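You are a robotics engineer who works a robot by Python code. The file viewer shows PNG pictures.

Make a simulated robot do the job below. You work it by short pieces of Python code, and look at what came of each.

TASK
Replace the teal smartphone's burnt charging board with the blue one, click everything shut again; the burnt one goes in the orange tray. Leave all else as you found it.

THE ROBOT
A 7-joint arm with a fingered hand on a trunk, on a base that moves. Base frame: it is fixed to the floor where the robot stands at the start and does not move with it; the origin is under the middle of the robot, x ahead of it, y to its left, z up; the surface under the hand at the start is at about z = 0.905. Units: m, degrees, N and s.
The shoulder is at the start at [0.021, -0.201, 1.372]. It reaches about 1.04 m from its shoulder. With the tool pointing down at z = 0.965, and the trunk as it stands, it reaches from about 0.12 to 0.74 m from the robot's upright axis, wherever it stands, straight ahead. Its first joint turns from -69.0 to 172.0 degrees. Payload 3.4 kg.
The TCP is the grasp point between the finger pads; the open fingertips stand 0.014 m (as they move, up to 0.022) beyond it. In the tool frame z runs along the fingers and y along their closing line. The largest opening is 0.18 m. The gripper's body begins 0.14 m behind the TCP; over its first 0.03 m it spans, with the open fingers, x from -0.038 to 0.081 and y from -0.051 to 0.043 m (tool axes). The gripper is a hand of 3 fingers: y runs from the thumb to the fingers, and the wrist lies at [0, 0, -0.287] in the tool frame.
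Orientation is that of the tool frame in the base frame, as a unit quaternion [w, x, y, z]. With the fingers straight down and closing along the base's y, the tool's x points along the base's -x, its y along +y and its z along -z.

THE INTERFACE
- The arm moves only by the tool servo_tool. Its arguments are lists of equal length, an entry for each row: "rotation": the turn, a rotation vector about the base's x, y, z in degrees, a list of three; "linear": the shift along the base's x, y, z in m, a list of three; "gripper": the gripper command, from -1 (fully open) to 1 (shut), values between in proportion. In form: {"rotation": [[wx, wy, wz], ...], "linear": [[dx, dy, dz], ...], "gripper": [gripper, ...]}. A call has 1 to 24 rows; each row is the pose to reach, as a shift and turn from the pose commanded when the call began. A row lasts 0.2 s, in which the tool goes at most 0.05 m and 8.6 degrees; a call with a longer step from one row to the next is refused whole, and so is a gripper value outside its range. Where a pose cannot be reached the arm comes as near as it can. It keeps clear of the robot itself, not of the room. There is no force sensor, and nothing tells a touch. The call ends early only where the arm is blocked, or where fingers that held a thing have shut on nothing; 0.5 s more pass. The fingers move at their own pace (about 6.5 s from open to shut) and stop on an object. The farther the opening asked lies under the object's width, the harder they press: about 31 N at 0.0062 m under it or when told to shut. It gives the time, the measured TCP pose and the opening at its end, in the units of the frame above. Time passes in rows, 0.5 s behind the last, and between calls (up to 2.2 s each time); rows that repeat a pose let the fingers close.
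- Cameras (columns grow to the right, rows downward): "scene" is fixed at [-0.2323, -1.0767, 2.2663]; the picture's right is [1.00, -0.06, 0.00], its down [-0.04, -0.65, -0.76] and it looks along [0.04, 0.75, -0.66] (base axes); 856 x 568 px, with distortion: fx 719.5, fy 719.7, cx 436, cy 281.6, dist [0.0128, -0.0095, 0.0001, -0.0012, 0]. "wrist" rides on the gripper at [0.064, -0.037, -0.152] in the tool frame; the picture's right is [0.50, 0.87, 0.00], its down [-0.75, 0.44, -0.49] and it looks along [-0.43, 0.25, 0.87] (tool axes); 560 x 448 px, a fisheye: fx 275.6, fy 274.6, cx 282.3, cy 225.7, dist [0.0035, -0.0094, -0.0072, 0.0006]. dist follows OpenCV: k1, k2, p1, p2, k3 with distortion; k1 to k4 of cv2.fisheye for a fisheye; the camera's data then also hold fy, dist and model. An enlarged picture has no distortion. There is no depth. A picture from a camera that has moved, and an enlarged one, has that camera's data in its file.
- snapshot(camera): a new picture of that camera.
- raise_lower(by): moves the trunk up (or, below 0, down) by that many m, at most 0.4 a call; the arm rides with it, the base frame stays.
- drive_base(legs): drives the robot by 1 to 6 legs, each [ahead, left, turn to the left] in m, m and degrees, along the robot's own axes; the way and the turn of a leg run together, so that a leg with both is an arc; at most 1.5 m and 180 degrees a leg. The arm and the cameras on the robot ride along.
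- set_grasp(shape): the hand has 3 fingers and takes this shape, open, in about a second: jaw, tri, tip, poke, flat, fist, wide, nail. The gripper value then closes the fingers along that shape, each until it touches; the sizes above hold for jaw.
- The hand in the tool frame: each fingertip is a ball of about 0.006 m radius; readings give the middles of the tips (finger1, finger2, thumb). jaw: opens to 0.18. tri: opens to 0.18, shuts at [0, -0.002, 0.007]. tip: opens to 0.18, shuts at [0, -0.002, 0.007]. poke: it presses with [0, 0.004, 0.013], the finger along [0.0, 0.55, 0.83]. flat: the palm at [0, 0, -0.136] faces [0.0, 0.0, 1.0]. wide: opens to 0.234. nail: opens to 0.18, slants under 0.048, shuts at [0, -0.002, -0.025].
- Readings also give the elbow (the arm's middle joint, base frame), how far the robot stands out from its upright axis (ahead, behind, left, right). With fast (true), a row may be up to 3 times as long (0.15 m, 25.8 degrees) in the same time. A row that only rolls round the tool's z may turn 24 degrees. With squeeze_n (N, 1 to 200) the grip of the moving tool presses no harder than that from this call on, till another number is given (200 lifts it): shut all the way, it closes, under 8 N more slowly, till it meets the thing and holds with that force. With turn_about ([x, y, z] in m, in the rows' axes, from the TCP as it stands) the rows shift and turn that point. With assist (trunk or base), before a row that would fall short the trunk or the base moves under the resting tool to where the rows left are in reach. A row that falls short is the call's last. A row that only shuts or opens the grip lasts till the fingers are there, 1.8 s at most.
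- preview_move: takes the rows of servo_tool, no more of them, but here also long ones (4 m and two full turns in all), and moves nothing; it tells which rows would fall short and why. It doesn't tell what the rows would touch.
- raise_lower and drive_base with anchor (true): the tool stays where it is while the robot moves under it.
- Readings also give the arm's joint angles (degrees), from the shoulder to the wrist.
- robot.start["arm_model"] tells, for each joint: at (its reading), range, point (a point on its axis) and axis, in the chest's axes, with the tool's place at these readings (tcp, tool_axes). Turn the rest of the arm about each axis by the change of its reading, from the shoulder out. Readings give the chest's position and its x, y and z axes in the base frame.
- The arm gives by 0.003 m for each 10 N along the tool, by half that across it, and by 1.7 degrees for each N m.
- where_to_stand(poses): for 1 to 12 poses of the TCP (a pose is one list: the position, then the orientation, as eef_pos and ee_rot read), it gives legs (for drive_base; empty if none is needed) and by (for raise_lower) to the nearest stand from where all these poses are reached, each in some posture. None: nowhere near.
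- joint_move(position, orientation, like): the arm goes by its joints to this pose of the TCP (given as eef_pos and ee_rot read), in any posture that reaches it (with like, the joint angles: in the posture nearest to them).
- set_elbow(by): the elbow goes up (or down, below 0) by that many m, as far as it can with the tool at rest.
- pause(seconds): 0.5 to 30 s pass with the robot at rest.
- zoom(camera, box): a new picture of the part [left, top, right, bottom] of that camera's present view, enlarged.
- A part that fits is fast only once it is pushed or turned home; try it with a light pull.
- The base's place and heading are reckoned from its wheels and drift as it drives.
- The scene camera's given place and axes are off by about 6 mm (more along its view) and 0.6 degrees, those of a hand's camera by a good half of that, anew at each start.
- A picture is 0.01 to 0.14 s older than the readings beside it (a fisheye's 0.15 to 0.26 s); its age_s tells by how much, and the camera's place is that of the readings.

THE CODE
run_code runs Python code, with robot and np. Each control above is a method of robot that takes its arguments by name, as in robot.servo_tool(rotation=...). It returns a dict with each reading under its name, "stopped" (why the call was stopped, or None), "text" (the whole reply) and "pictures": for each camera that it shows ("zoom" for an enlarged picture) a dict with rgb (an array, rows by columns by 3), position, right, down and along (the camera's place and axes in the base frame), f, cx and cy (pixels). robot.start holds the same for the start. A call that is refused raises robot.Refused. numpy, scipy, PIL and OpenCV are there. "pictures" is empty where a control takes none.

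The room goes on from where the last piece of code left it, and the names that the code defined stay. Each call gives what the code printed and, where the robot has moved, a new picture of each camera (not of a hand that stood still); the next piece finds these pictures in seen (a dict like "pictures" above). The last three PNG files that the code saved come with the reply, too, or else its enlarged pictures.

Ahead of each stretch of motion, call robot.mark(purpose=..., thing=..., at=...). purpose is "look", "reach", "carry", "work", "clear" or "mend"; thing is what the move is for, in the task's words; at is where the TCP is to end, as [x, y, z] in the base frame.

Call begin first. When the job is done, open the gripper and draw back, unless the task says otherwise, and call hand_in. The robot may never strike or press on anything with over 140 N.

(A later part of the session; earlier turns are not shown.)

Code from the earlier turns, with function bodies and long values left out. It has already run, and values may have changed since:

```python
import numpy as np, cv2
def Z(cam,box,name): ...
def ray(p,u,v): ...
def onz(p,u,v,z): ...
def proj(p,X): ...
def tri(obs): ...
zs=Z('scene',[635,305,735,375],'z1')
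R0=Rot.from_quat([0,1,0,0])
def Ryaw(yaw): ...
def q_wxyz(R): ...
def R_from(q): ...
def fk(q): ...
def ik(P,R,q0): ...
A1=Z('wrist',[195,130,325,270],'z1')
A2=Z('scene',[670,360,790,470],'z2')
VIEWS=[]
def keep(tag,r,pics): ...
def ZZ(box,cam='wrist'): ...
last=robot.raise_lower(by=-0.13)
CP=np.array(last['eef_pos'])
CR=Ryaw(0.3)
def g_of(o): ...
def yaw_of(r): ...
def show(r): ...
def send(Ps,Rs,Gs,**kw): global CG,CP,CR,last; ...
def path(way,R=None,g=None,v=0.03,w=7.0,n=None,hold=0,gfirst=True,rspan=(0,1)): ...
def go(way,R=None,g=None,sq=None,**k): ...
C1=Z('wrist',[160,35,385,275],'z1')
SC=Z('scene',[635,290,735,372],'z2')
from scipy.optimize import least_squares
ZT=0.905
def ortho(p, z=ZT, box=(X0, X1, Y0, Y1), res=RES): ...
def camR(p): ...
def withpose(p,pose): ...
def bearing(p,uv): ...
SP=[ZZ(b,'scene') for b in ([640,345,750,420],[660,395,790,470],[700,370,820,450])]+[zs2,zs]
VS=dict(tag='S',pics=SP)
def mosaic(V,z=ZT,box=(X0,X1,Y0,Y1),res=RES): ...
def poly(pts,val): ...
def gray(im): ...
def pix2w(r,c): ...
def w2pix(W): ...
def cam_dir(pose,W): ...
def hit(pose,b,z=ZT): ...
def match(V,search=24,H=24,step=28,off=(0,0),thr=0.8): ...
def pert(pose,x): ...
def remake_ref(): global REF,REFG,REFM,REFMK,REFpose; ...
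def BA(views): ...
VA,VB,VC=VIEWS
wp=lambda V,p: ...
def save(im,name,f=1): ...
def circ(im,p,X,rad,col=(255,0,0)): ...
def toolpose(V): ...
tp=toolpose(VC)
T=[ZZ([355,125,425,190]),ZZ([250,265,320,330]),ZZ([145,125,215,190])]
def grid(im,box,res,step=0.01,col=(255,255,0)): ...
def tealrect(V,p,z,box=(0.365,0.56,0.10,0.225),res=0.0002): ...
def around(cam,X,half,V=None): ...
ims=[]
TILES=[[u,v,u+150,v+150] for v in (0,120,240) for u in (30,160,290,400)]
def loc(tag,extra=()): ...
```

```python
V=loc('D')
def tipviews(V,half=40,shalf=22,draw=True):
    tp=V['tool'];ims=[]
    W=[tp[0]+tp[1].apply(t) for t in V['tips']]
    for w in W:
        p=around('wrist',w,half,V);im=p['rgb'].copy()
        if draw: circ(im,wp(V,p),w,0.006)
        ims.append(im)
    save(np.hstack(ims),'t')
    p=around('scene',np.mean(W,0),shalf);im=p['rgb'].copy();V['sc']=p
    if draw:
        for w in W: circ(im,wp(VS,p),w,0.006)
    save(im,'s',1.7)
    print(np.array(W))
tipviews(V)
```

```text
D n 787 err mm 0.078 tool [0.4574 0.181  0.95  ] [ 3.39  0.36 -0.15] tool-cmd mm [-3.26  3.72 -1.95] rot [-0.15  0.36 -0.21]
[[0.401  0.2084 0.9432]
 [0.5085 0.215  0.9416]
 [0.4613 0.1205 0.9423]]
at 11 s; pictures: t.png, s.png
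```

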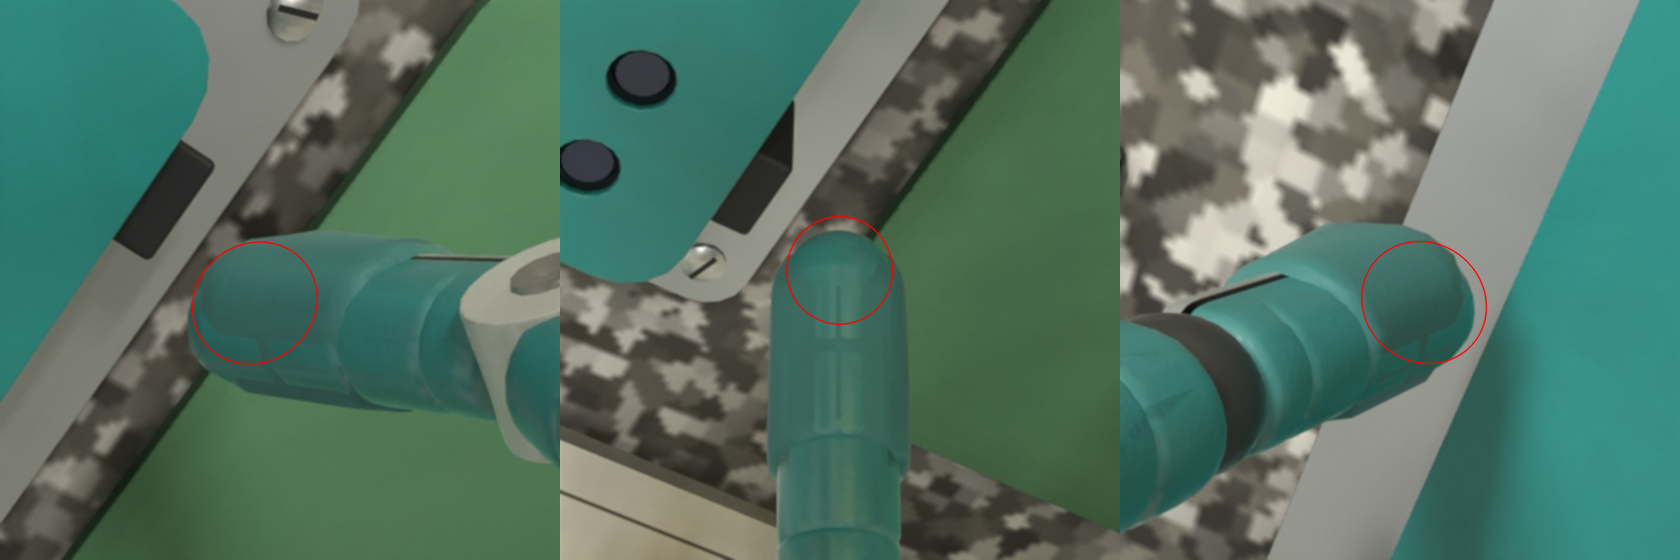

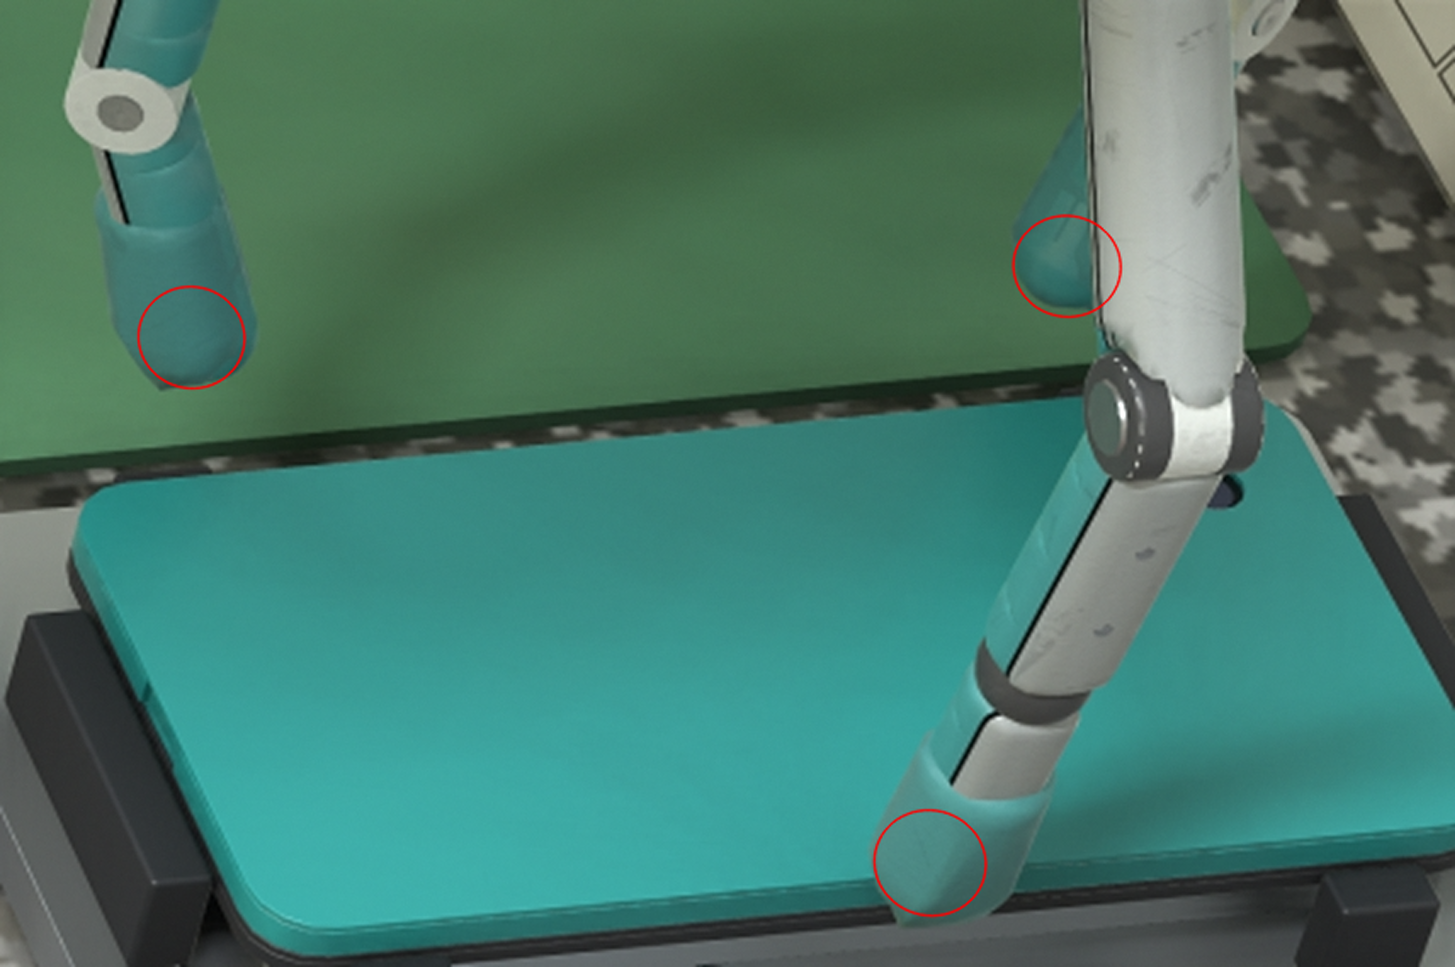

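```python
def corr(b,k):
    x=b[:,0]/b[:,2];y=b[:,1]/b[:,2];r2=x*x+y*y
    g=1+k[0]+k[4]*r2
    o=np.stack([x*g+k[2],y*(g+k[1])+k[3],np.ones_like(x)],-1);return o/np.linalg.norm(o,axis=1,keepdims=True)
def BA2(views,sk):
    h0=VS['prior'][0][2]-ZT;n=len(views)
    def res(x):
        ps=pert(VS['prior'],x[:6]);out=[x[:3]/0.008,x[3:6]/0.012];sc=(ps[0][2]-ZT)/h0
        com=x[6+6*n:12+6*n];out+=[com[:3]/0.003,com[3:]/0.006];kw=x[-5:]*sk;out.append(x[-5:]/0.01)
        for k,V in enumerate(views):
            xv=x[6+6*k:12+6*k];pv=pert(V['prior'],xv)
            out.append(((hit(ps,V['bs'])-hit(pv,corr(V['bv'],kw)))[:,:2]/0.0001/sc).ravel())
            Rt=R_from(V['rot'])
            out+= [(xv[:3]-Rt.apply(com[:3]))/0.0008,(xv[3:]-Rt.apply(com[3:]))/0.0015]
        return np.concatenate(out)
    s=least_squares(res,np.zeros(17+6*n),loss='soft_l1',x_scale=0.001)
    x=s.x;ps=pert(VS['prior'],x[:6]);kw=x[-5:]*sk;print('cost',s.cost,'scene',x[:3],np.degrees(x[3:6]),'common',x[6+6*n:12+6*n],'k',kw)
    for k,V in enumerate(views):
        xv=x[6+6*k:12+6*k];pv=pert(V['prior'],xv)
        e=np.linalg.norm(hit(ps,V['bs'])-hit(pv,corr(V['bv'],kw)),axis=1)
        print(V['tag'],xv[:3],np.degrees(xv[3:]),'n',len(e),'med mm',np.median(e)*1000,np.percentile(e,90)*1000)
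    return x
x=BA2(VIEWS,np.zeros(5));x=BA2(VIEWS,np.array([1,1,1,1,0]));x=BA2(VIEWS,np.ones(5))
```

```text
cost 383.43383390270765 scene [ 0.0028 -0.0089  0.0068] [-0.2874  0.625   0.2066] common [0.0005 0.001  0.0031 0.0029 0.002  0.0033] k [-0. -0.  0.  0.  0.]
A [-0.0006  0.0005 -0.0035] [-0.1838  0.055  -0.1717] n 346 med mm 0.028465363003109936 0.07849561116226848
B [-0.0003  0.0021 -0.003 ] [-0.2209  0.1971 -0.2497] n 179 med mm 0.02835243392187312 0.09583225785737627
C [-0.001   0.0002 -0.0038] [-0.1539  0.1947 -0.141 ] n 307 med mm 0.0293899889163497 0.07573528368303187
D [-0.0003  0.0014 -0.0005] [-0.1451 -0.0058 -0.1994] n 787 med mm 0.06645352772237122 0.1534358849347465
cost 374.3019328530531 scene [ 0.0065 -0.0081  0.0049] [-0.1739  0.8475  0.1415] common [ 0.0008  0.0013  0.0015  0.0008 -0.0009  0.0076] k [-0.003  -0.0018  0.0043 -0.0074 -0.    ]
A [-0.0006  0.0006 -0.0016] [-0.0625 -0.1217 -0.4188] n 346 med mm 0.023766744649481863 0.07380081034090574
B [-0.0006  0.0028 -0.0017] [-0.1139  0.0187 -0.5028] n 179 med mm 0.028223082877109496 0.08201268499567599
C [-0.0015  0.0004 -0.0026] [-0.0143  0.0516 -0.3934] n 307 med mm 0.032240775151037106 0.08175287936685542
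D [-0.0009  0.0017  0.0006] [-0.0073 -0.1518 -0.4536] n 787 med mm 0.06558975366653216 0.15233230284697213
cost 331.3449135773275 scene [ 0.0049 -0.0068  0.0046] [-0.2503  0.7302  0.1698] common [ 0.0007  0.0011  0.0016  0.0019 -0.0009  0.0056] k [-0.0044  0.0005  0.0026 -0.0072 -0.0005]
A [-0.0006  0.0005 -0.0016] [-0.1193 -0.1317 -0.3059] n 346 med mm 0.02381021477873457 0.07430809943374941
B [-0.0005  0.0024 -0.0018] [-0.163   0.0123 -0.3917] n 179 med mm 0.027946421017198773 0.08056172029159385
C [-0.0014  0.0002 -0.0026] [-0.0725  0.0446 -0.2742] n 307 med mm 0.02382172965912723 0.07058402816697394
D [-0.0007  0.0016  0.0007] [-0.0832 -0.1488 -0.3429] n 787 med mm 0.056945658027120954 0.13274935432571916
at 11 s; pictures: none, as the robot has not moved
```

```python
def resplot(V,k=100):
    im=mosaic(V)[0].copy();W=hit(VS['pose'],V['bs']);U=hit(V['pose'],V['bv'])
    for a,b in zip(W,U):
        r,c=w2pix(a);r2,c2=w2pix(a+(b-a)*k);cv2.line(im,(int(c),int(r)),(int(c2),int(r2)),(255,0,0),3);cv2.circle(im,(int(c),int(r)),4,(255,255,0),-1)
    return im
save(resplot(VIEWS[-1]),'o',0.6)
for V in VIEWS: print(V['tag'],V['prior'][0],V['pose'][0],V['pos'],[ (p['f'],p['cx'],p['cy']) for p in V['pics']])
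for p in VIEWS[-1]['pics']: print(p['position'],p['along'])
```

```text
A [0.2913 0.1112 1.2814] [0.2904 0.1122 1.2773] [0.3549 0.1493 1.1288] [(1027.1, 372.0, 386.8), (875.0, 598.8, 539.9), (835.0, 38.8, 338.4)]
B [0.2906 0.1105 1.1517] [0.2901 0.113  1.1483] [0.3563 0.1492 0.9994] [(852.1, 377.1, 219.2), (1496.0, 321.4, 397.6), (835.0, 688.1, 361.9)]
C [0.3978 0.1398 1.1278] [0.3965 0.1403 1.1237] [0.4597 0.1812 0.9746] [(503.8, 307.1, 461.9), (577.7, 693.1, 578.9), (619.6, 515.0, 784.9), (861.4, 502.9, 227.6), (602.1, 68.2, 754.1)]
D [0.3963 0.1383 1.1039] [0.3957 0.14   1.1032] [0.4586 0.1788 0.9521] [(303.1, 649.9, 649.9), (603.9, 437.1, 731.2), (538.9, 24.1, 712.2), (303.9, -92.0, 651.6), (526.0, 765.2, 378.5), (916.8, 461.8, 400.1), (852.1, -24.2, 398.1), (460.8, -210.8, 374.1), (418.7, 722.9, 32.1), (810.8, 456.6, -42.5), (756.2, -17.2, -39.6), (268.1, -15.1, -15.1)]
[0.3963 0.1383 1.1039] [ 0.4063  0.2716 -0.8724]
[0.3963 0.1383 1.1039] [ 0.4063  0.2716 -0.8724]
[0.3963 0.1383 1.1039] [ 0.4063  0.2716 -0.8724]
[0.3963 0.1383 1.1039] [ 0.4063  0.2716 -0.8724]
[0.3963 0.1383 1.1039] [ 0.4063  0.2716 -0.8724]
[0.3963 0.1383 1.1039] [ 0.4063  0.2716 -0.8724]
[0.3963 0.1383 1.1039] [ 0.4063  0.2716 -0.8724]
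[0.3963 0.1383 1.1039] [ 0.4063  0.2716 -0.8724]
[0.3963 0.1383 1.1039] [ 0.4063  0.2716 -0.8724]
[0.3963 0.1383 1.1039] [ 0.4063  0.2716 -0.8724]
[0.3963 0.1383 1.1039] [ 0.4063  0.2716 -0.8724]
[0.3963 0.1383 1.1039] [ 0.4063  0.2716 -0.8724]
at 11 s; pictures: o.png
```

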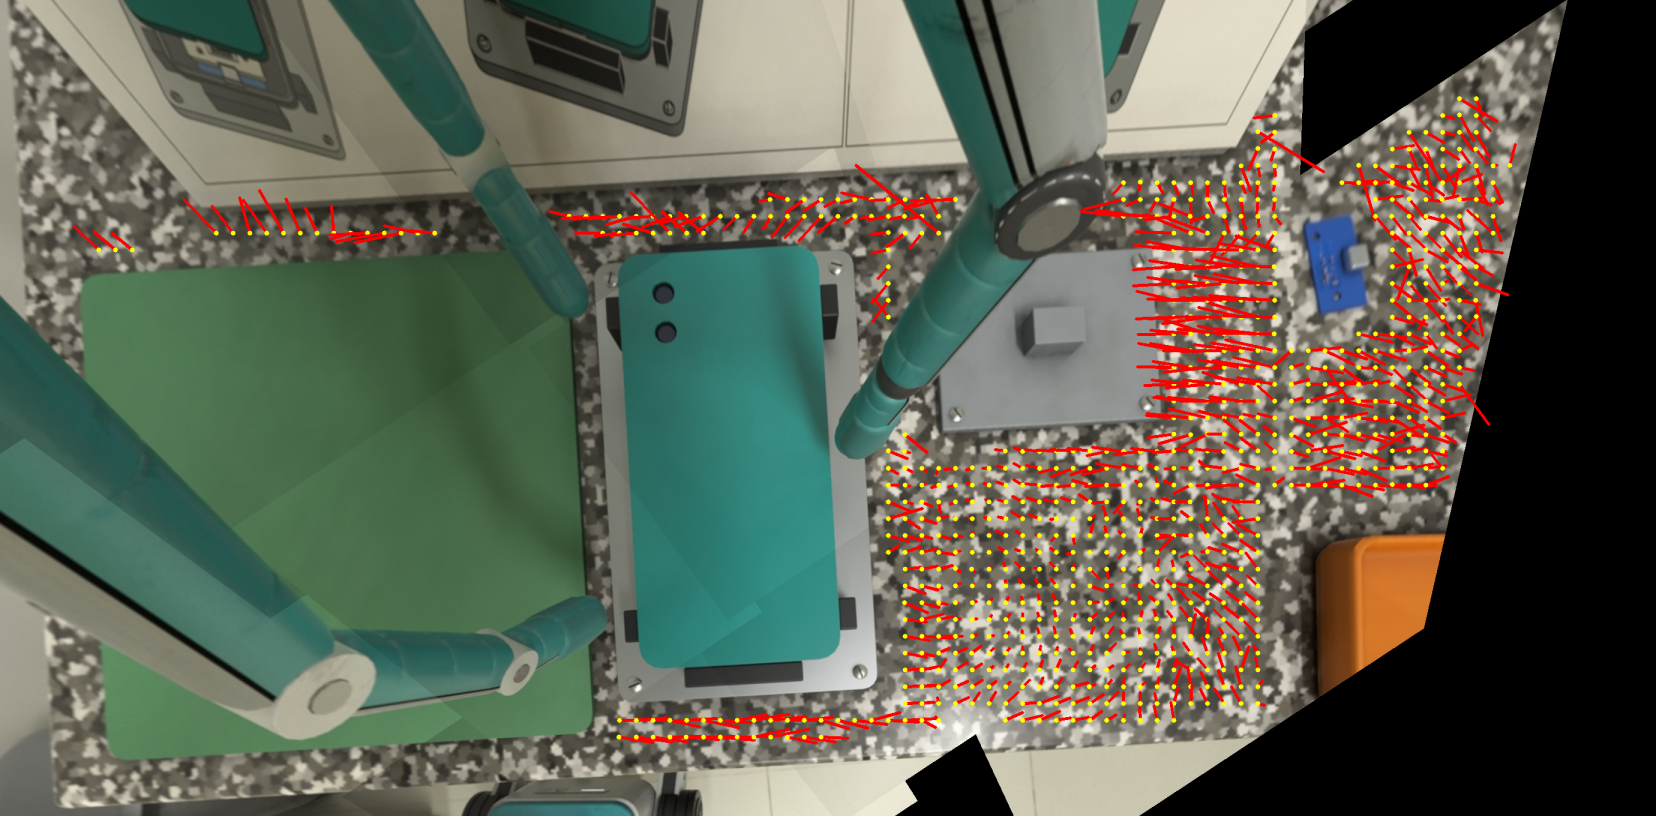

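```python
def locscene(pics):
    V=dict(tag='s',pics=pics,pose=VS['pose'])
    n,d=match(V,search=24)
    W=hit(VS['pose'],V['bs'])
    sol=least_squares(lambda x:((W-hit(pert(VS['pose'],np.r_[0,0,0,x]),V['bv']))[:,:2]/0.0001).ravel(),np.zeros(3),loss='soft_l1',x_scale=0.001)
    V['pose']=pert(VS['pose'],np.r_[0,0,0,sol.x]);print('scene n',n,'shift mm',d*1e3,'err',np.median(np.abs(sol.fun))*0.1)
    return V
for p in SP+[SC,A2,VIEWS[-1]['sc'],ZZ([640,345,750,420],'scene')]:
    try: locscene([p])
    except Exception as e: print('none')
VD=VIEWS[-1]
for V in (VC,VD):
  for p in V['pics']:
    U=dict(pics=[p],pose=V['pose'])
    try:
        n,d=match(U,search=6)
    except Exception: continue
    W=hit(VS['pose'],U['bs'])
    sol=least_squares(lambda x:((W-hit(pert(V['pose'],x),U['bv']))[:,:2]/0.0001).ravel(),np.zeros(6),loss='soft_l1',x_scale=0.001)
    print(V['tag'],p['f'],n,sol.x[:3]*1e3,np.degrees(sol.x[3:]),np.median(np.abs(sol.fun))*0.1)
```

```text
scene n 525 shift mm [ 0.0001 -0.0003  0.    ] err 0.0032807957599523263
scene n 643 shift mm [-0.0268  0.0609  0.    ] err 0.03646560831771506
scene n 436 shift mm [0.0019 0.0023 0.    ] err 0.028370826305412766
scene n 548 shift mm [-0.1495  0.0976  0.    ] err 0.028179083208679234
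scene n 134 shift mm [-0.0004  0.0002  0.    ] err 0.0031169360821259318
scene n 110 shift mm [-0.1091 -0.2158  0.    ] err 0.023461324810902795
scene n 899 shift mm [-0.0427  0.1652  0.    ] err 0.03685061882552354
scene n 2 shift mm [ 0.0758 -0.016   0.    ] err 0.008311432885765857
scene n 525 shift mm [ 0.0002 -0.0004  0.    ] err 0.0034555905021327327
C 503.8 160 [-0.026   0.1087  0.0511] [-0.0135 -0.0019  0.005 ] 0.01782259823859128
C 577.7 263 [0.0846 0.0321 0.0966] [ 0.0022  0.0245 -0.0015] 0.013335831092364803
C 619.6 207 [-0.099   0.1759 -0.1103] [-0.0485 -0.0269 -0.0008] 0.01060255434910673
C 861.4 48 [-0.3748 -0.4998 -0.2037] [ 0.0768 -0.0861  0.0577] 0.011574963516211567
C 602.1 29 [ 0.2564  0.1618 -0.0244] [-0.0337  0.0668  0.0448] 0.005553670212682382
D 303.1 601 [-0.0243 -0.0368  0.3482] [ 0.0582 -0.0002 -0.0035] 0.0366140396769743
D 603.9 148 [ 0.1347  0.587  -0.0363] [-0.1428  0.0286 -0.0431] 0.014676988665821011
D 538.9 27 [ 1.0802  0.3758 -0.1108] [-0.073   0.3094 -0.0115] 0.008357798234520653
D 303.9 9 [-0.4089  0.319   0.3012] [-0.0381 -0.1444  0.0059] 0.018912002290621954
D 526.0 182 [0.2322 0.155  0.2513] [-0.0248  0.0691 -0.029 ] 0.030867484768409836
D 916.8 14 [0.9002 1.2757 1.3187] [-0.2138  0.3218 -0.1968] 0.011518731054038778
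D 418.7 23 [0.4371 0.5299 0.4806] [-0.0639  0.125  -0.102 ] 0.02975791417382523
D 810.8 32 [-0.9269 -0.7023 -0.886 ] [ 0.1075 -0.2732  0.0696] 0.022228908174645734
D 756.2 17 [ 2.908   1.3237 10.4707] [-0.7119  1.8829 -0.4683] 0.030902808390353975
D 268.1 17 [10.3387  3.4363 23.5283] [-1.468   4.7253 -0.8882] 0.04655997391356248
at 11 s; pictures: 104_zoom.png
```

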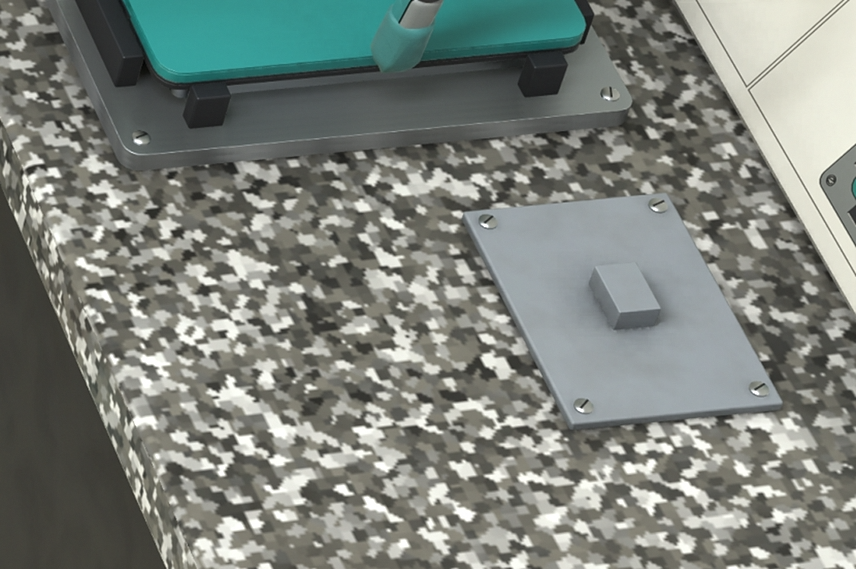

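```python
print(tri([(wp(VS,SC),211,137),(wp(VC,T[0]),503,261)]))
d1=Z('wrist',[350,120,500,230],'z1')
d2=Z('scene',[635,290,735,372],'z2')
d3=Z('scene',[640,250,740,330],'z3')
im=d3['rgb'].copy();circ(im,wp(VS,d3),VD['pose'][0],0.003);save(im,'z3')
im=SC['rgb'].copy();circ(im,wp(VS,SC),VC['pose'][0],0.003)
im2=d2['rgb'].copy();circ(im2,wp(VS,d2),VD['pose'][0],0.003);save(np.hstack([im,im2]),'z2')
```

```text
(array([0.3827, 0.2107, 1.0057]), [np.float64(0.00043384758219332313), np.float64(0.00043384758219313805)])
at 11 s; pictures: z1.png, z3.png, z2.png
```

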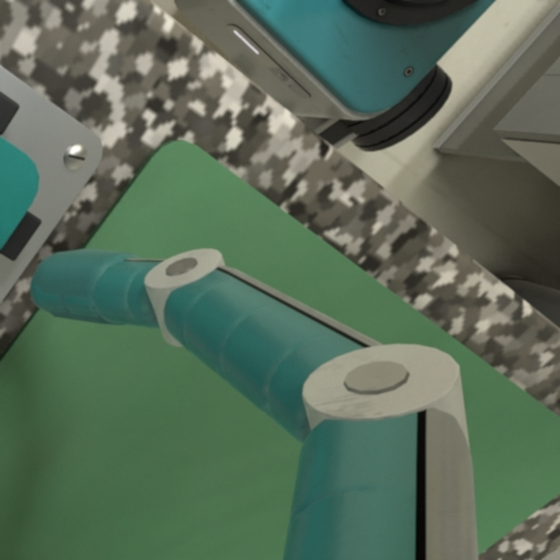

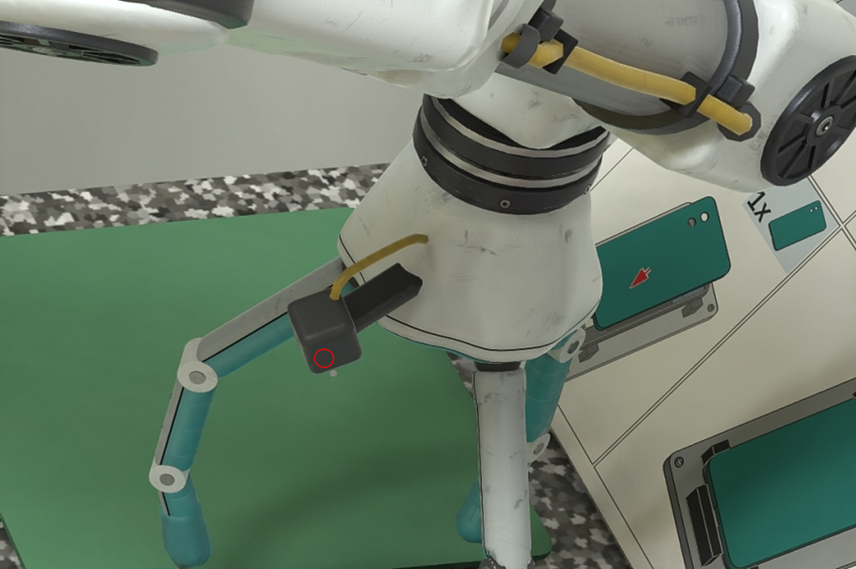

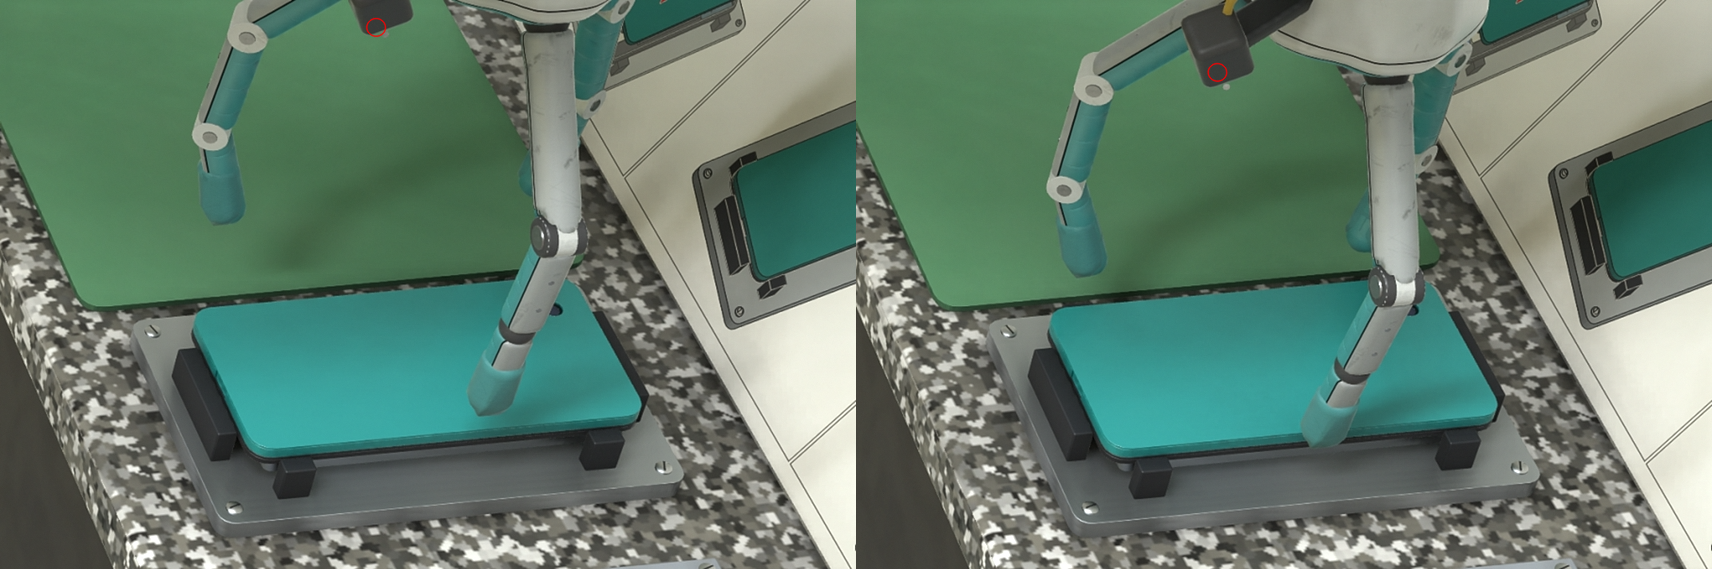

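```python
for V in VIEWS:
    match(V,search=6)
    W=hit(VS['pose'],V['bs'])
    for sk in ([1,0,0,0,0],[1,0,1,1,0],[1,0,0,0,1]):
        sk=np.array(sk)
        sol=least_squares(lambda x:np.r_[((W-hit(pert(V['pose'],x),corr(V['bv'],x[6:]*sk)))[:,:2]/0.0001).ravel(),x[6:]/0.05],np.zeros(11),loss='soft_l1',x_scale=0.001)
        print(V['tag'],sol.x[:3]*1e3,np.degrees(sol.x[3:6]),sol.x[6:]*sk,round(sol.cost,1))
print(tri([(wp(VS,d2),1065-856,190),(wp(VD,d1),182,266)]),tri([(wp(VS,d2),1094-856,91),(wp(VD,d1),376,377)]))
g=lambda p:cv2.cvtColor(p['rgb'],cv2.COLOR_RGB2GRAY)
s=cv2.matchTemplate(g(d2),g(SC)[0:40,345:420],cv2.TM_CCOEFF_NORMED);print(np.unravel_index(s.argmax(),s.shape),s.max())
print(proj(wp(VS,SC),[VC['pose'][0],VD['pose'][0]]),proj(wp(VS,d2),[VC['pose'][0],VD['pose'][0]]))
print([(p['f'],p['cx'],p['cy']) for p in (SC,d2)])
```

```text
A [ 0.2106 -0.0562 -0.2034] [0.0189 0.0139 0.0059] [0.0009 0.     0.     0.     0.    ] 80.0
A [ 0.0963 -0.2213 -0.0109] [ 0.0266 -0.0198  0.0004] [ 0.0002 -0.      0.0004 -0.0004  0.    ] 79.3
A [ 0.427  -0.1107 -0.733 ] [0.0425 0.0101 0.0177] [0.0022 0.     0.     0.     0.0011] 76.6
B [-0.2463 -0.123   0.1768] [ 0.0089 -0.0309 -0.004 ] [-0.0013  0.      0.      0.      0.    ] 43.0
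B [-0.1463 -0.0305 -0.0508] [-0.0047  0.0023 -0.0005] [-0.0003 -0.     -0.0002  0.0006  0.    ] 43.0
B [-0.2826 -0.1049  0.2219] [ 0.0032 -0.0335 -0.0065] [-0.0015  0.      0.      0.     -0.0003] 42.9
C [ 0.0934  0.0359 -0.0851] [-0.0002  0.0128  0.0029] [0.0007 0.     0.     0.     0.    ] 42.8
C [0.0307 0.0202 0.0303] [0.0077 0.0013 0.0038] [ 0.0001 -0.     -0.0001 -0.0003  0.    ] 42.7
C [ 0.0639  0.0397 -0.0363] [-0.0048  0.011   0.0009] [ 0.0004  0.      0.      0.     -0.0001] 42.7
D [ 0.2495  0.1533 -0.1862] [-0.0149  0.0408 -0.0023] [0.0017 0.     0.     0.     0.    ] 310.5
D [0.0967 0.3904 0.1813] [0.0109 0.0342 0.0076] [ 0.0007 -0.     -0.0018 -0.0012  0.    ] 252.7
D [0.1961 0.321  0.0386] [-0.0599  0.0468 -0.0268] [ 0.001   0.      0.      0.     -0.0005] 221.7
(array([0.3857, 0.2092, 0.9809]), [np.float64(0.00043815786638172157), np.float64(0.0004381578663819469)]) (array([0.3863, 0.2079, 1.0323]), [np.float64(0.0005872478438246098), np.float64(0.0005872478438242006)])
(np.int64(53), np.int64(330)) 0.9765233
[[375.6915  26.9192]
 [360.9707  71.9004]] [[375.6915  26.9192]
 [360.9707  71.9004]]
[(4994.7, -1300.1, -58.4), (4994.7, -1300.1, -58.4)]
at 11 s; pictures: none, as the robot has not moved
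```

```python
V=loc('D2'); print(V['pics'][0]['age_s'])
last=robot.pause(seconds=0.5); show(last)
V=loc('D3'); print(V['pics'][0]['age_s'])
```

```text
D2 n 787 err mm 0.079 tool [0.4574 0.181  0.95  ] [ 3.39  0.36 -0.15] tool-cmd mm [-3.26  3.72 -1.95] rot [-0.15  0.36 -0.21]
0.194
t 11.0 stopped None pos [0.4585, 0.1788, 0.952] cmd [0.4607 0.1773 0.952 ] ypr [ 3.44  0.34 -0.01] open 0.111 
 tips [[0.0547, 0.0307, 0.0071], [-0.053, 0.0309, 0.008], [-0.0003, -0.0606, 0.0079]] 
 q [-34.5, 131.5, 15.3, 108.7, -63.6, 55.8, 116.3]
D3 n 781 err mm 0.082 tool [0.4572 0.1809 0.9484] [ 3.39  0.33 -0.15] tool-cmd mm [-3.54  3.58 -3.63] rot [-0.15  0.33 -0.21]
0.206
at 11 s; pictures: scene, wrist, 130_zoom.png, 131_zoom.png, 132_zoom.png
```

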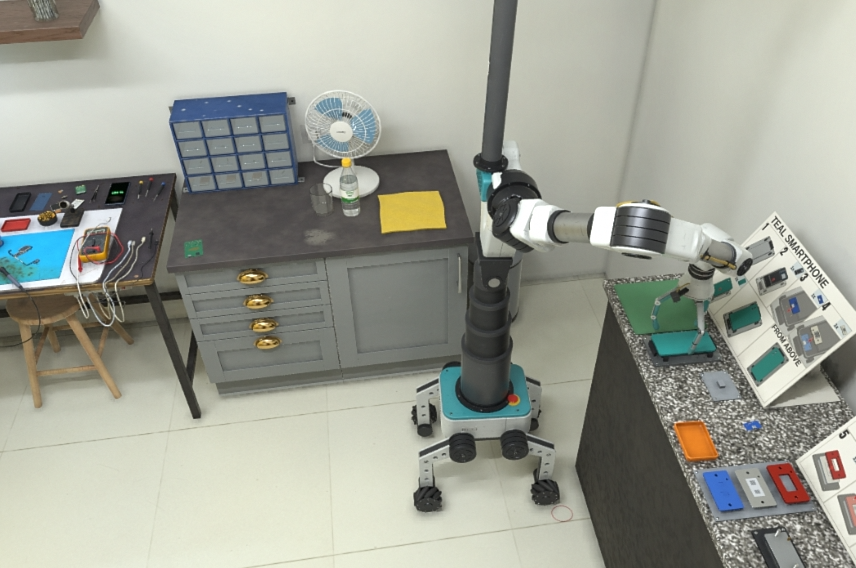

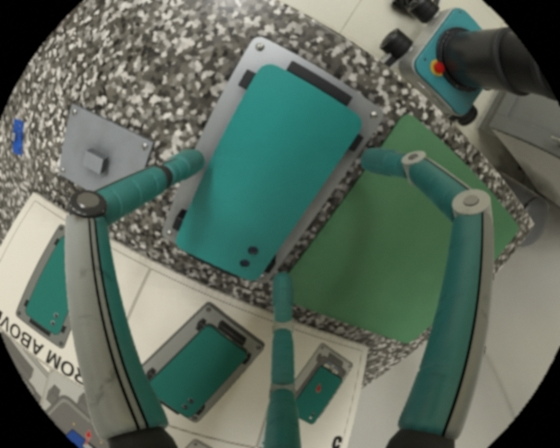

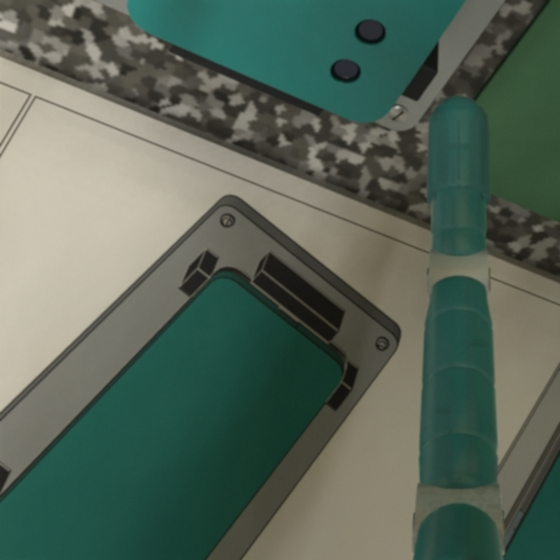

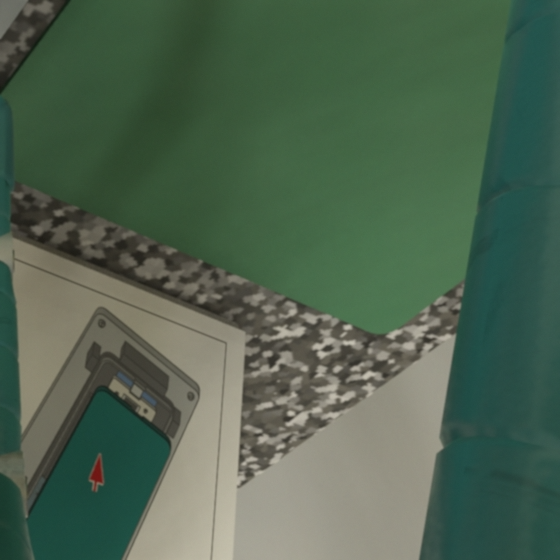

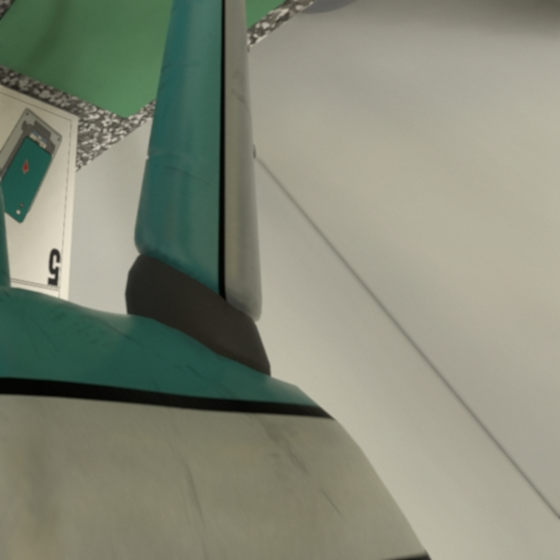

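```python
robot.mark(purpose='reach',thing="the teal smartphone's back cover",at=[0.4595,0.1775,0.9412])
Ps,Rs,Gs=path([CP+[0.0007,-0.0015,-0.003],CP+[0.0007,-0.0015,-0.0108]],n=4)
Ps+=[Ps[-1]]*2;Rs+=[Rs[-1]]*2;Gs+=[1.0]*2
r=send(Ps,Rs,Gs,squeeze_n=20)
```

```text
t 15.5 stopped None pos [0.4595, 0.1793, 0.9446] cmd [0.4614 0.1758 0.9412] ypr [ 3.55  0.22 -0.35] open 0.0676 
 tips [[0.0142, 0.0224, 0.0042], [-0.02, 0.0215, 0.005], [0.0009, -0.05, 0.0055]] 
 q [-36.1, 131.3, 16.0, 108.2, -64.7, 55.4, 116.8]
at 15 s; pictures: scene, wrist
```

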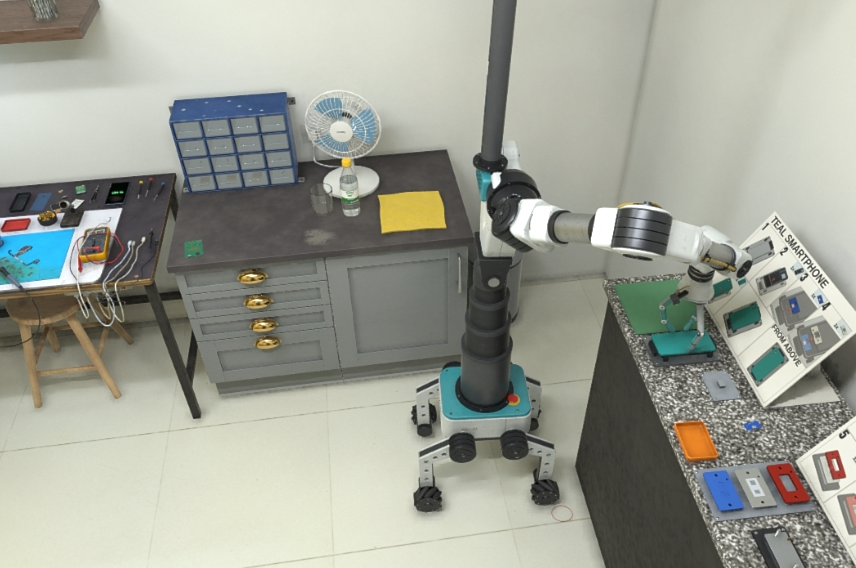

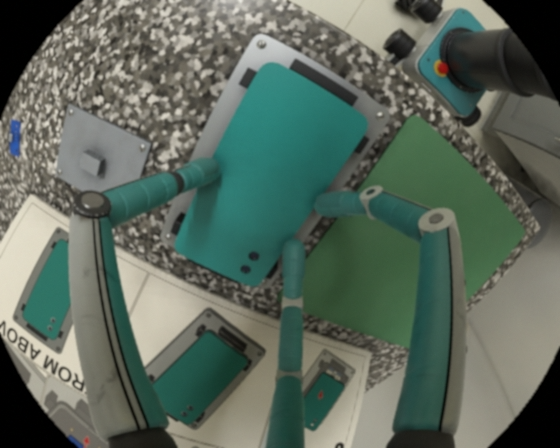

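```python
V=loc('E');tipviews(V)
```

```text
E n 762 err mm 0.078 tool [0.4585 0.18   0.9404] [ 3.36  0.22 -0.57] tool-cmd mm [-2.91  4.22 -0.76] rot [-0.57  0.22 -0.24]
[[0.443  0.2015 0.9361]
 [0.4772 0.2026 0.9351]
 [0.4605 0.13   0.9354]]
at 15 s; pictures: t.png, s.png
```

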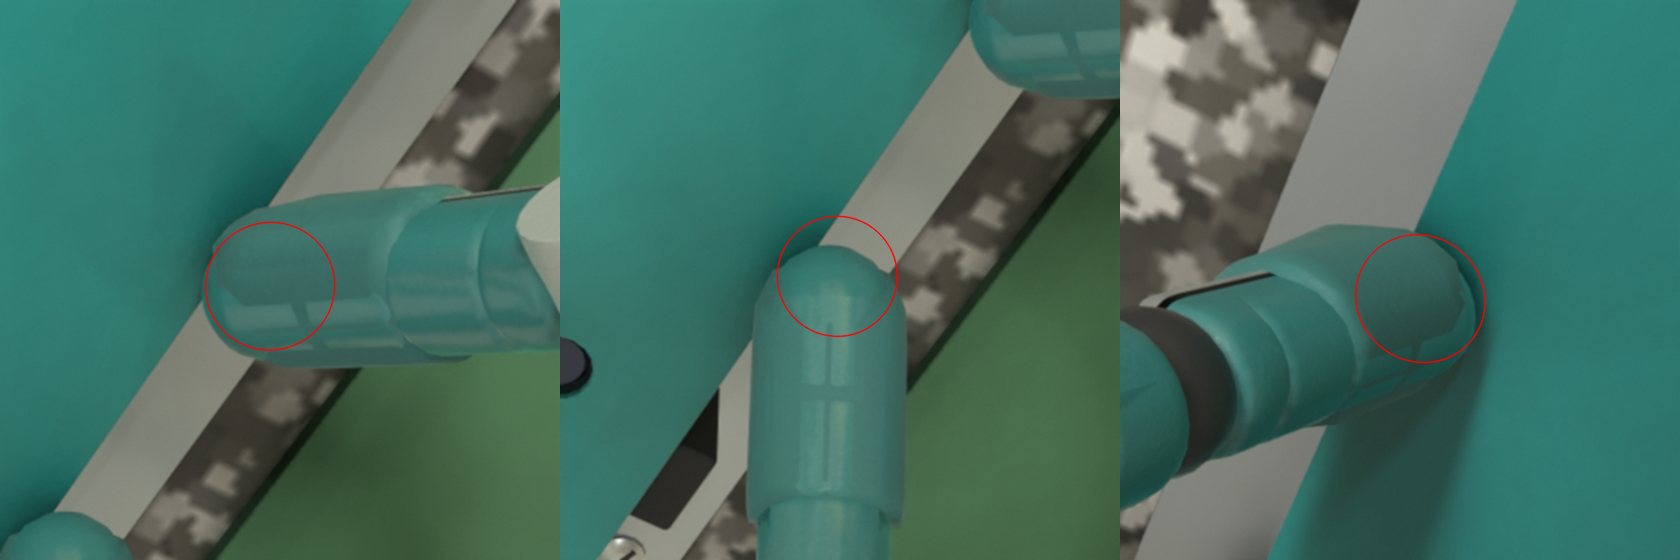

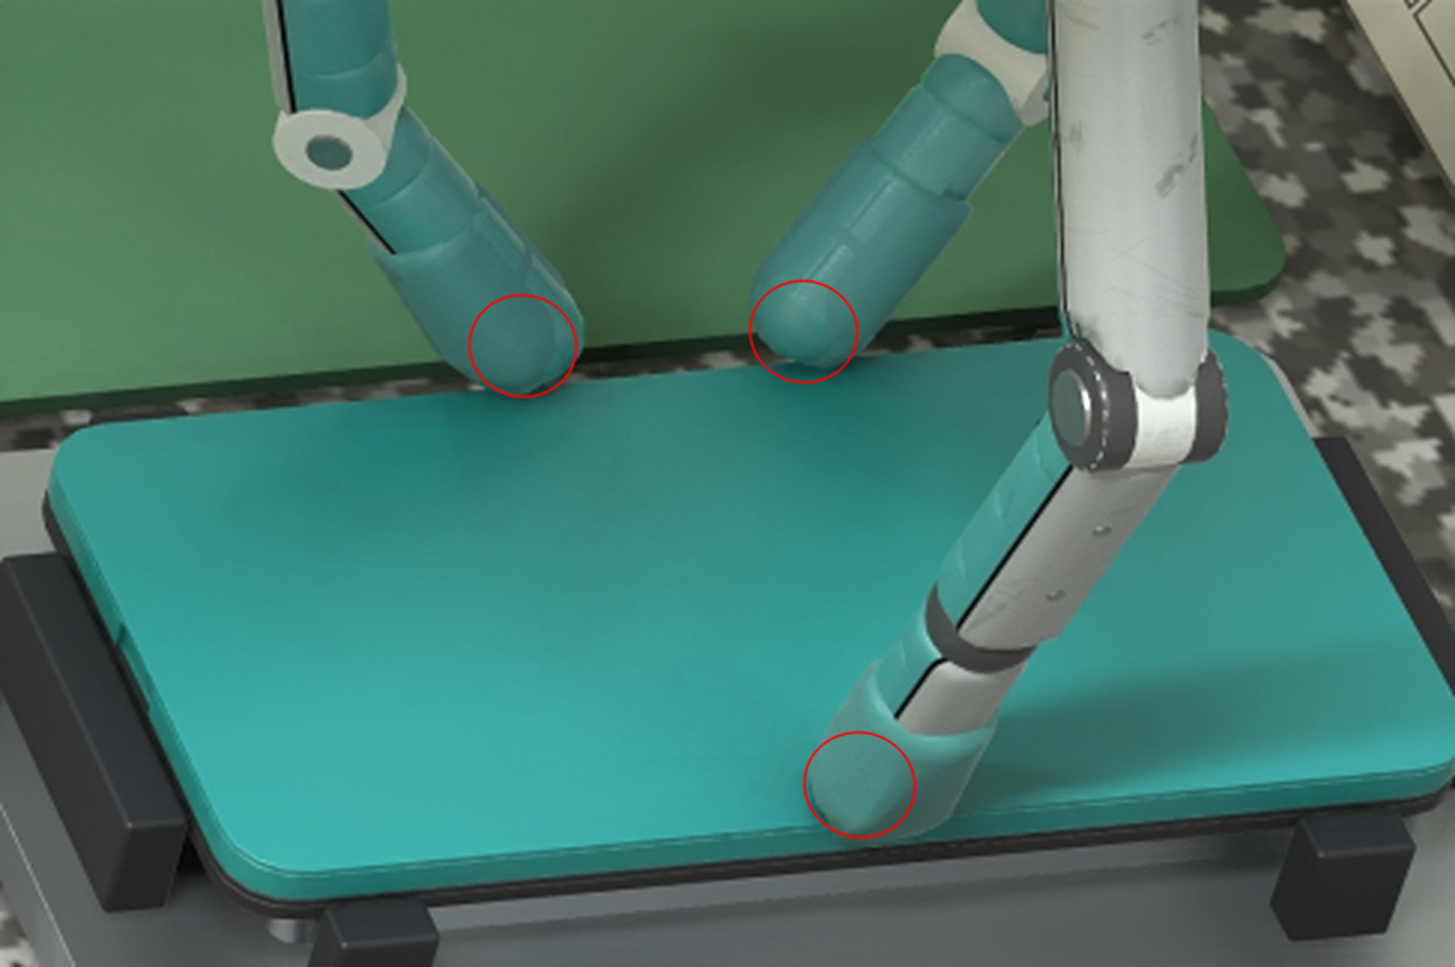

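```python
VE=VIEWS[-1]
def planeview(p,o,ex,ez,half=0.03,res=0.0001):
    n=int(2*half/res);a=(np.arange(n)+.5)*res-half
    W=o+a[None,:,None]*ex-a[:,None,None]*ez
    uv=proj(p,W.reshape(-1,3)).reshape(n,n,2).astype(np.float32)
    im=cv2.remap(p['rgb'],uv[...,0],uv[...,1],cv2.INTER_CUBIC);ov=im.copy()
    for k in np.arange(-half,half,0.005):
        c=int(round((k+half)/res));cv2.line(ov,(c,0),(c,n),(255,255,0),1);cv2.line(ov,(0,c),(n,c),(255,255,0),1)
    im=cv2.addWeighted(im,.8,ov,.2,0);cv2.circle(im,(n//2,n//2),3,(255,0,0),-1)
    return im
tpD=VD['tool'];w=tpD[0]+tpD[1].apply(VD['tips'][0]);ex=-tpD[1].apply([0.866,0.5,0]);ez=np.array([0,0,1.])
a=planeview(wp(VS,VD['sc']),w,ex,ez);b=planeview(wp(VD,d1),w,ex,ez)
w2=tpD[0]+tpD[1].apply(VD['tips'][2]);ex2=tpD[1].apply([0,1,0])
c=planeview(wp(VD,VD['pics'][5]),w2,ex2,ez)
save(np.hstack([a,b,c]),'t')
ims=[]
for t in VE['tips']:
    w=VE['tool'][0]+VE['tool'][1].apply(t)
    im=around('wrist',w+[0,0,0.004],24,VE)['rgb'];ims.append(np.clip(im.astype(float)*1.5,0,255).astype(np.uint8))
save(np.hstack(ims),'s')
```

```text
at 15 s; pictures: t.png, s.png
```

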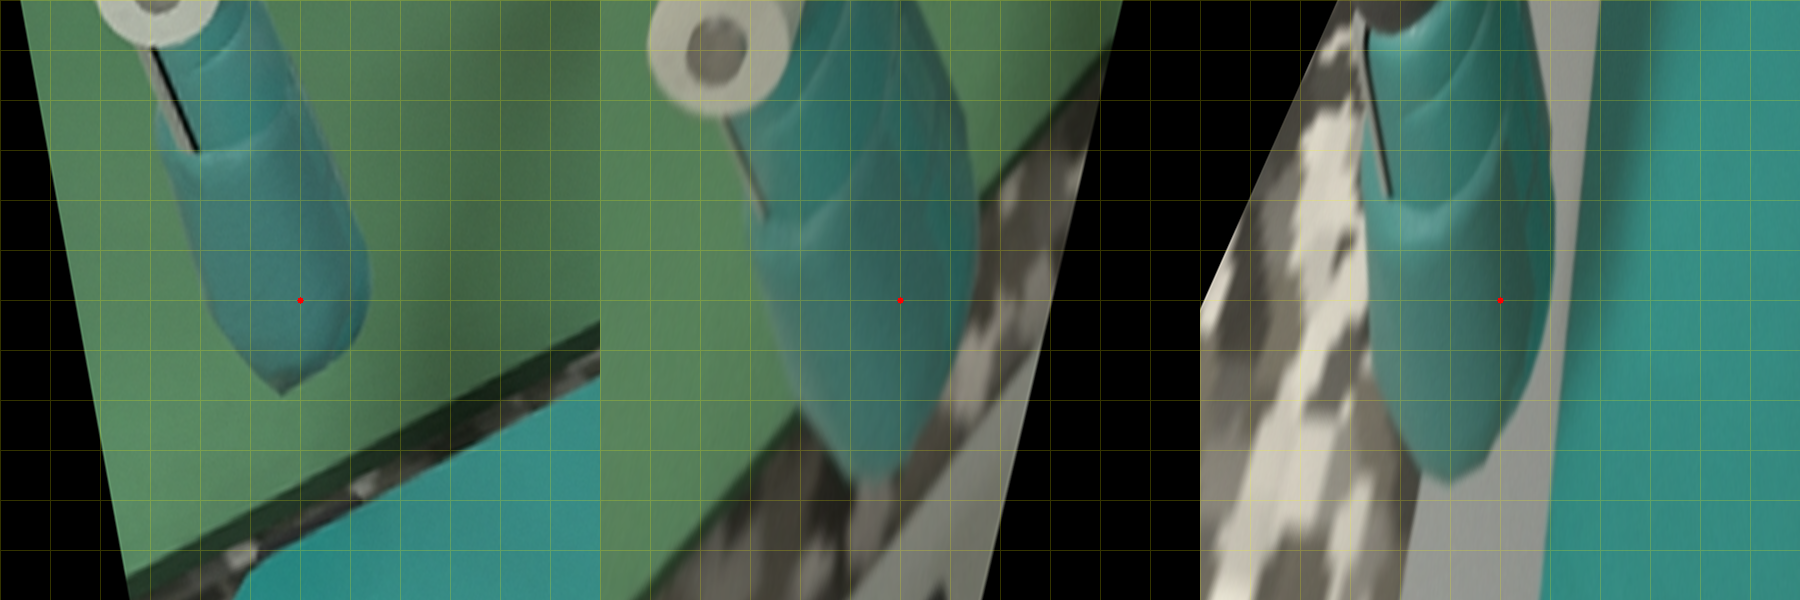

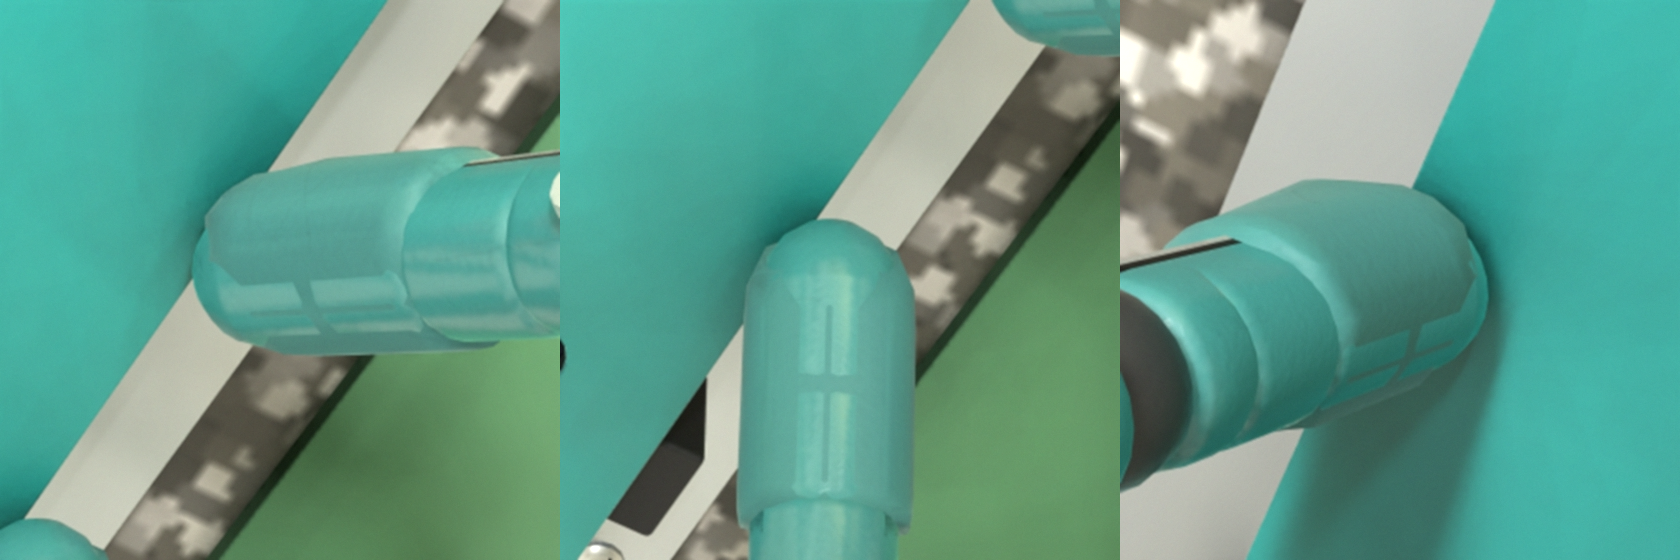

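```python
robot.mark(purpose='mend',thing="the teal smartphone's back cover",at=[0.459,0.1845,0.9382])
Ps,Rs,Gs=path([CP+[0,0,0.006],[0.4610,0.1828,0.950]],g=g_of(0.128),n=6,hold=2)
r=send(Ps,Rs,Gs)
if r['opening']>0.124:
    r=go([[0.4610,0.1828,0.9382]],n=5,hold=1)
    V=loc('F');tipviews(V)
```

```text
t 18.0 stopped None pos [0.4592, 0.1842, 0.9497] cmd [0.461  0.1828 0.95  ] ypr [ 3.55  0.23 -0.01] open 0.1277 
 tips [[0.061, 0.0354, 0.0066], [-0.0609, 0.0344, 0.0068], [-0.0002, -0.0713, 0.0071]] 
 q [-35.4, 131.6, 16.4, 108.7, -64.0, 55.8, 117.2]
t 19.3 stopped None pos [0.4589, 0.1836, 0.9395] cmd [0.461  0.1828 0.9382] ypr [ 3.55  0.34 -0.01] open 0.1277 
 tips [[0.061, 0.0354, 0.0066], [-0.0609, 0.0344, 0.0068], [-0.0002, -0.0713, 0.0071]] 
 q [-36.8, 131.9, 16.2, 108.8, -64.6, 54.4, 117.7]
F n 698 err mm 0.065 tool [0.4576 0.1865 0.936 ] [ 3.39  0.38 -0.19] tool-cmd mm [-3.41  3.66 -2.15] rot [-0.19  0.38 -0.21]
[[0.3946 0.2182 0.9298]
 [0.5163 0.2244 0.9287]
 [0.462  0.1153 0.9291]]
at 19 s; pictures: scene, wrist, t.png, s.png
```

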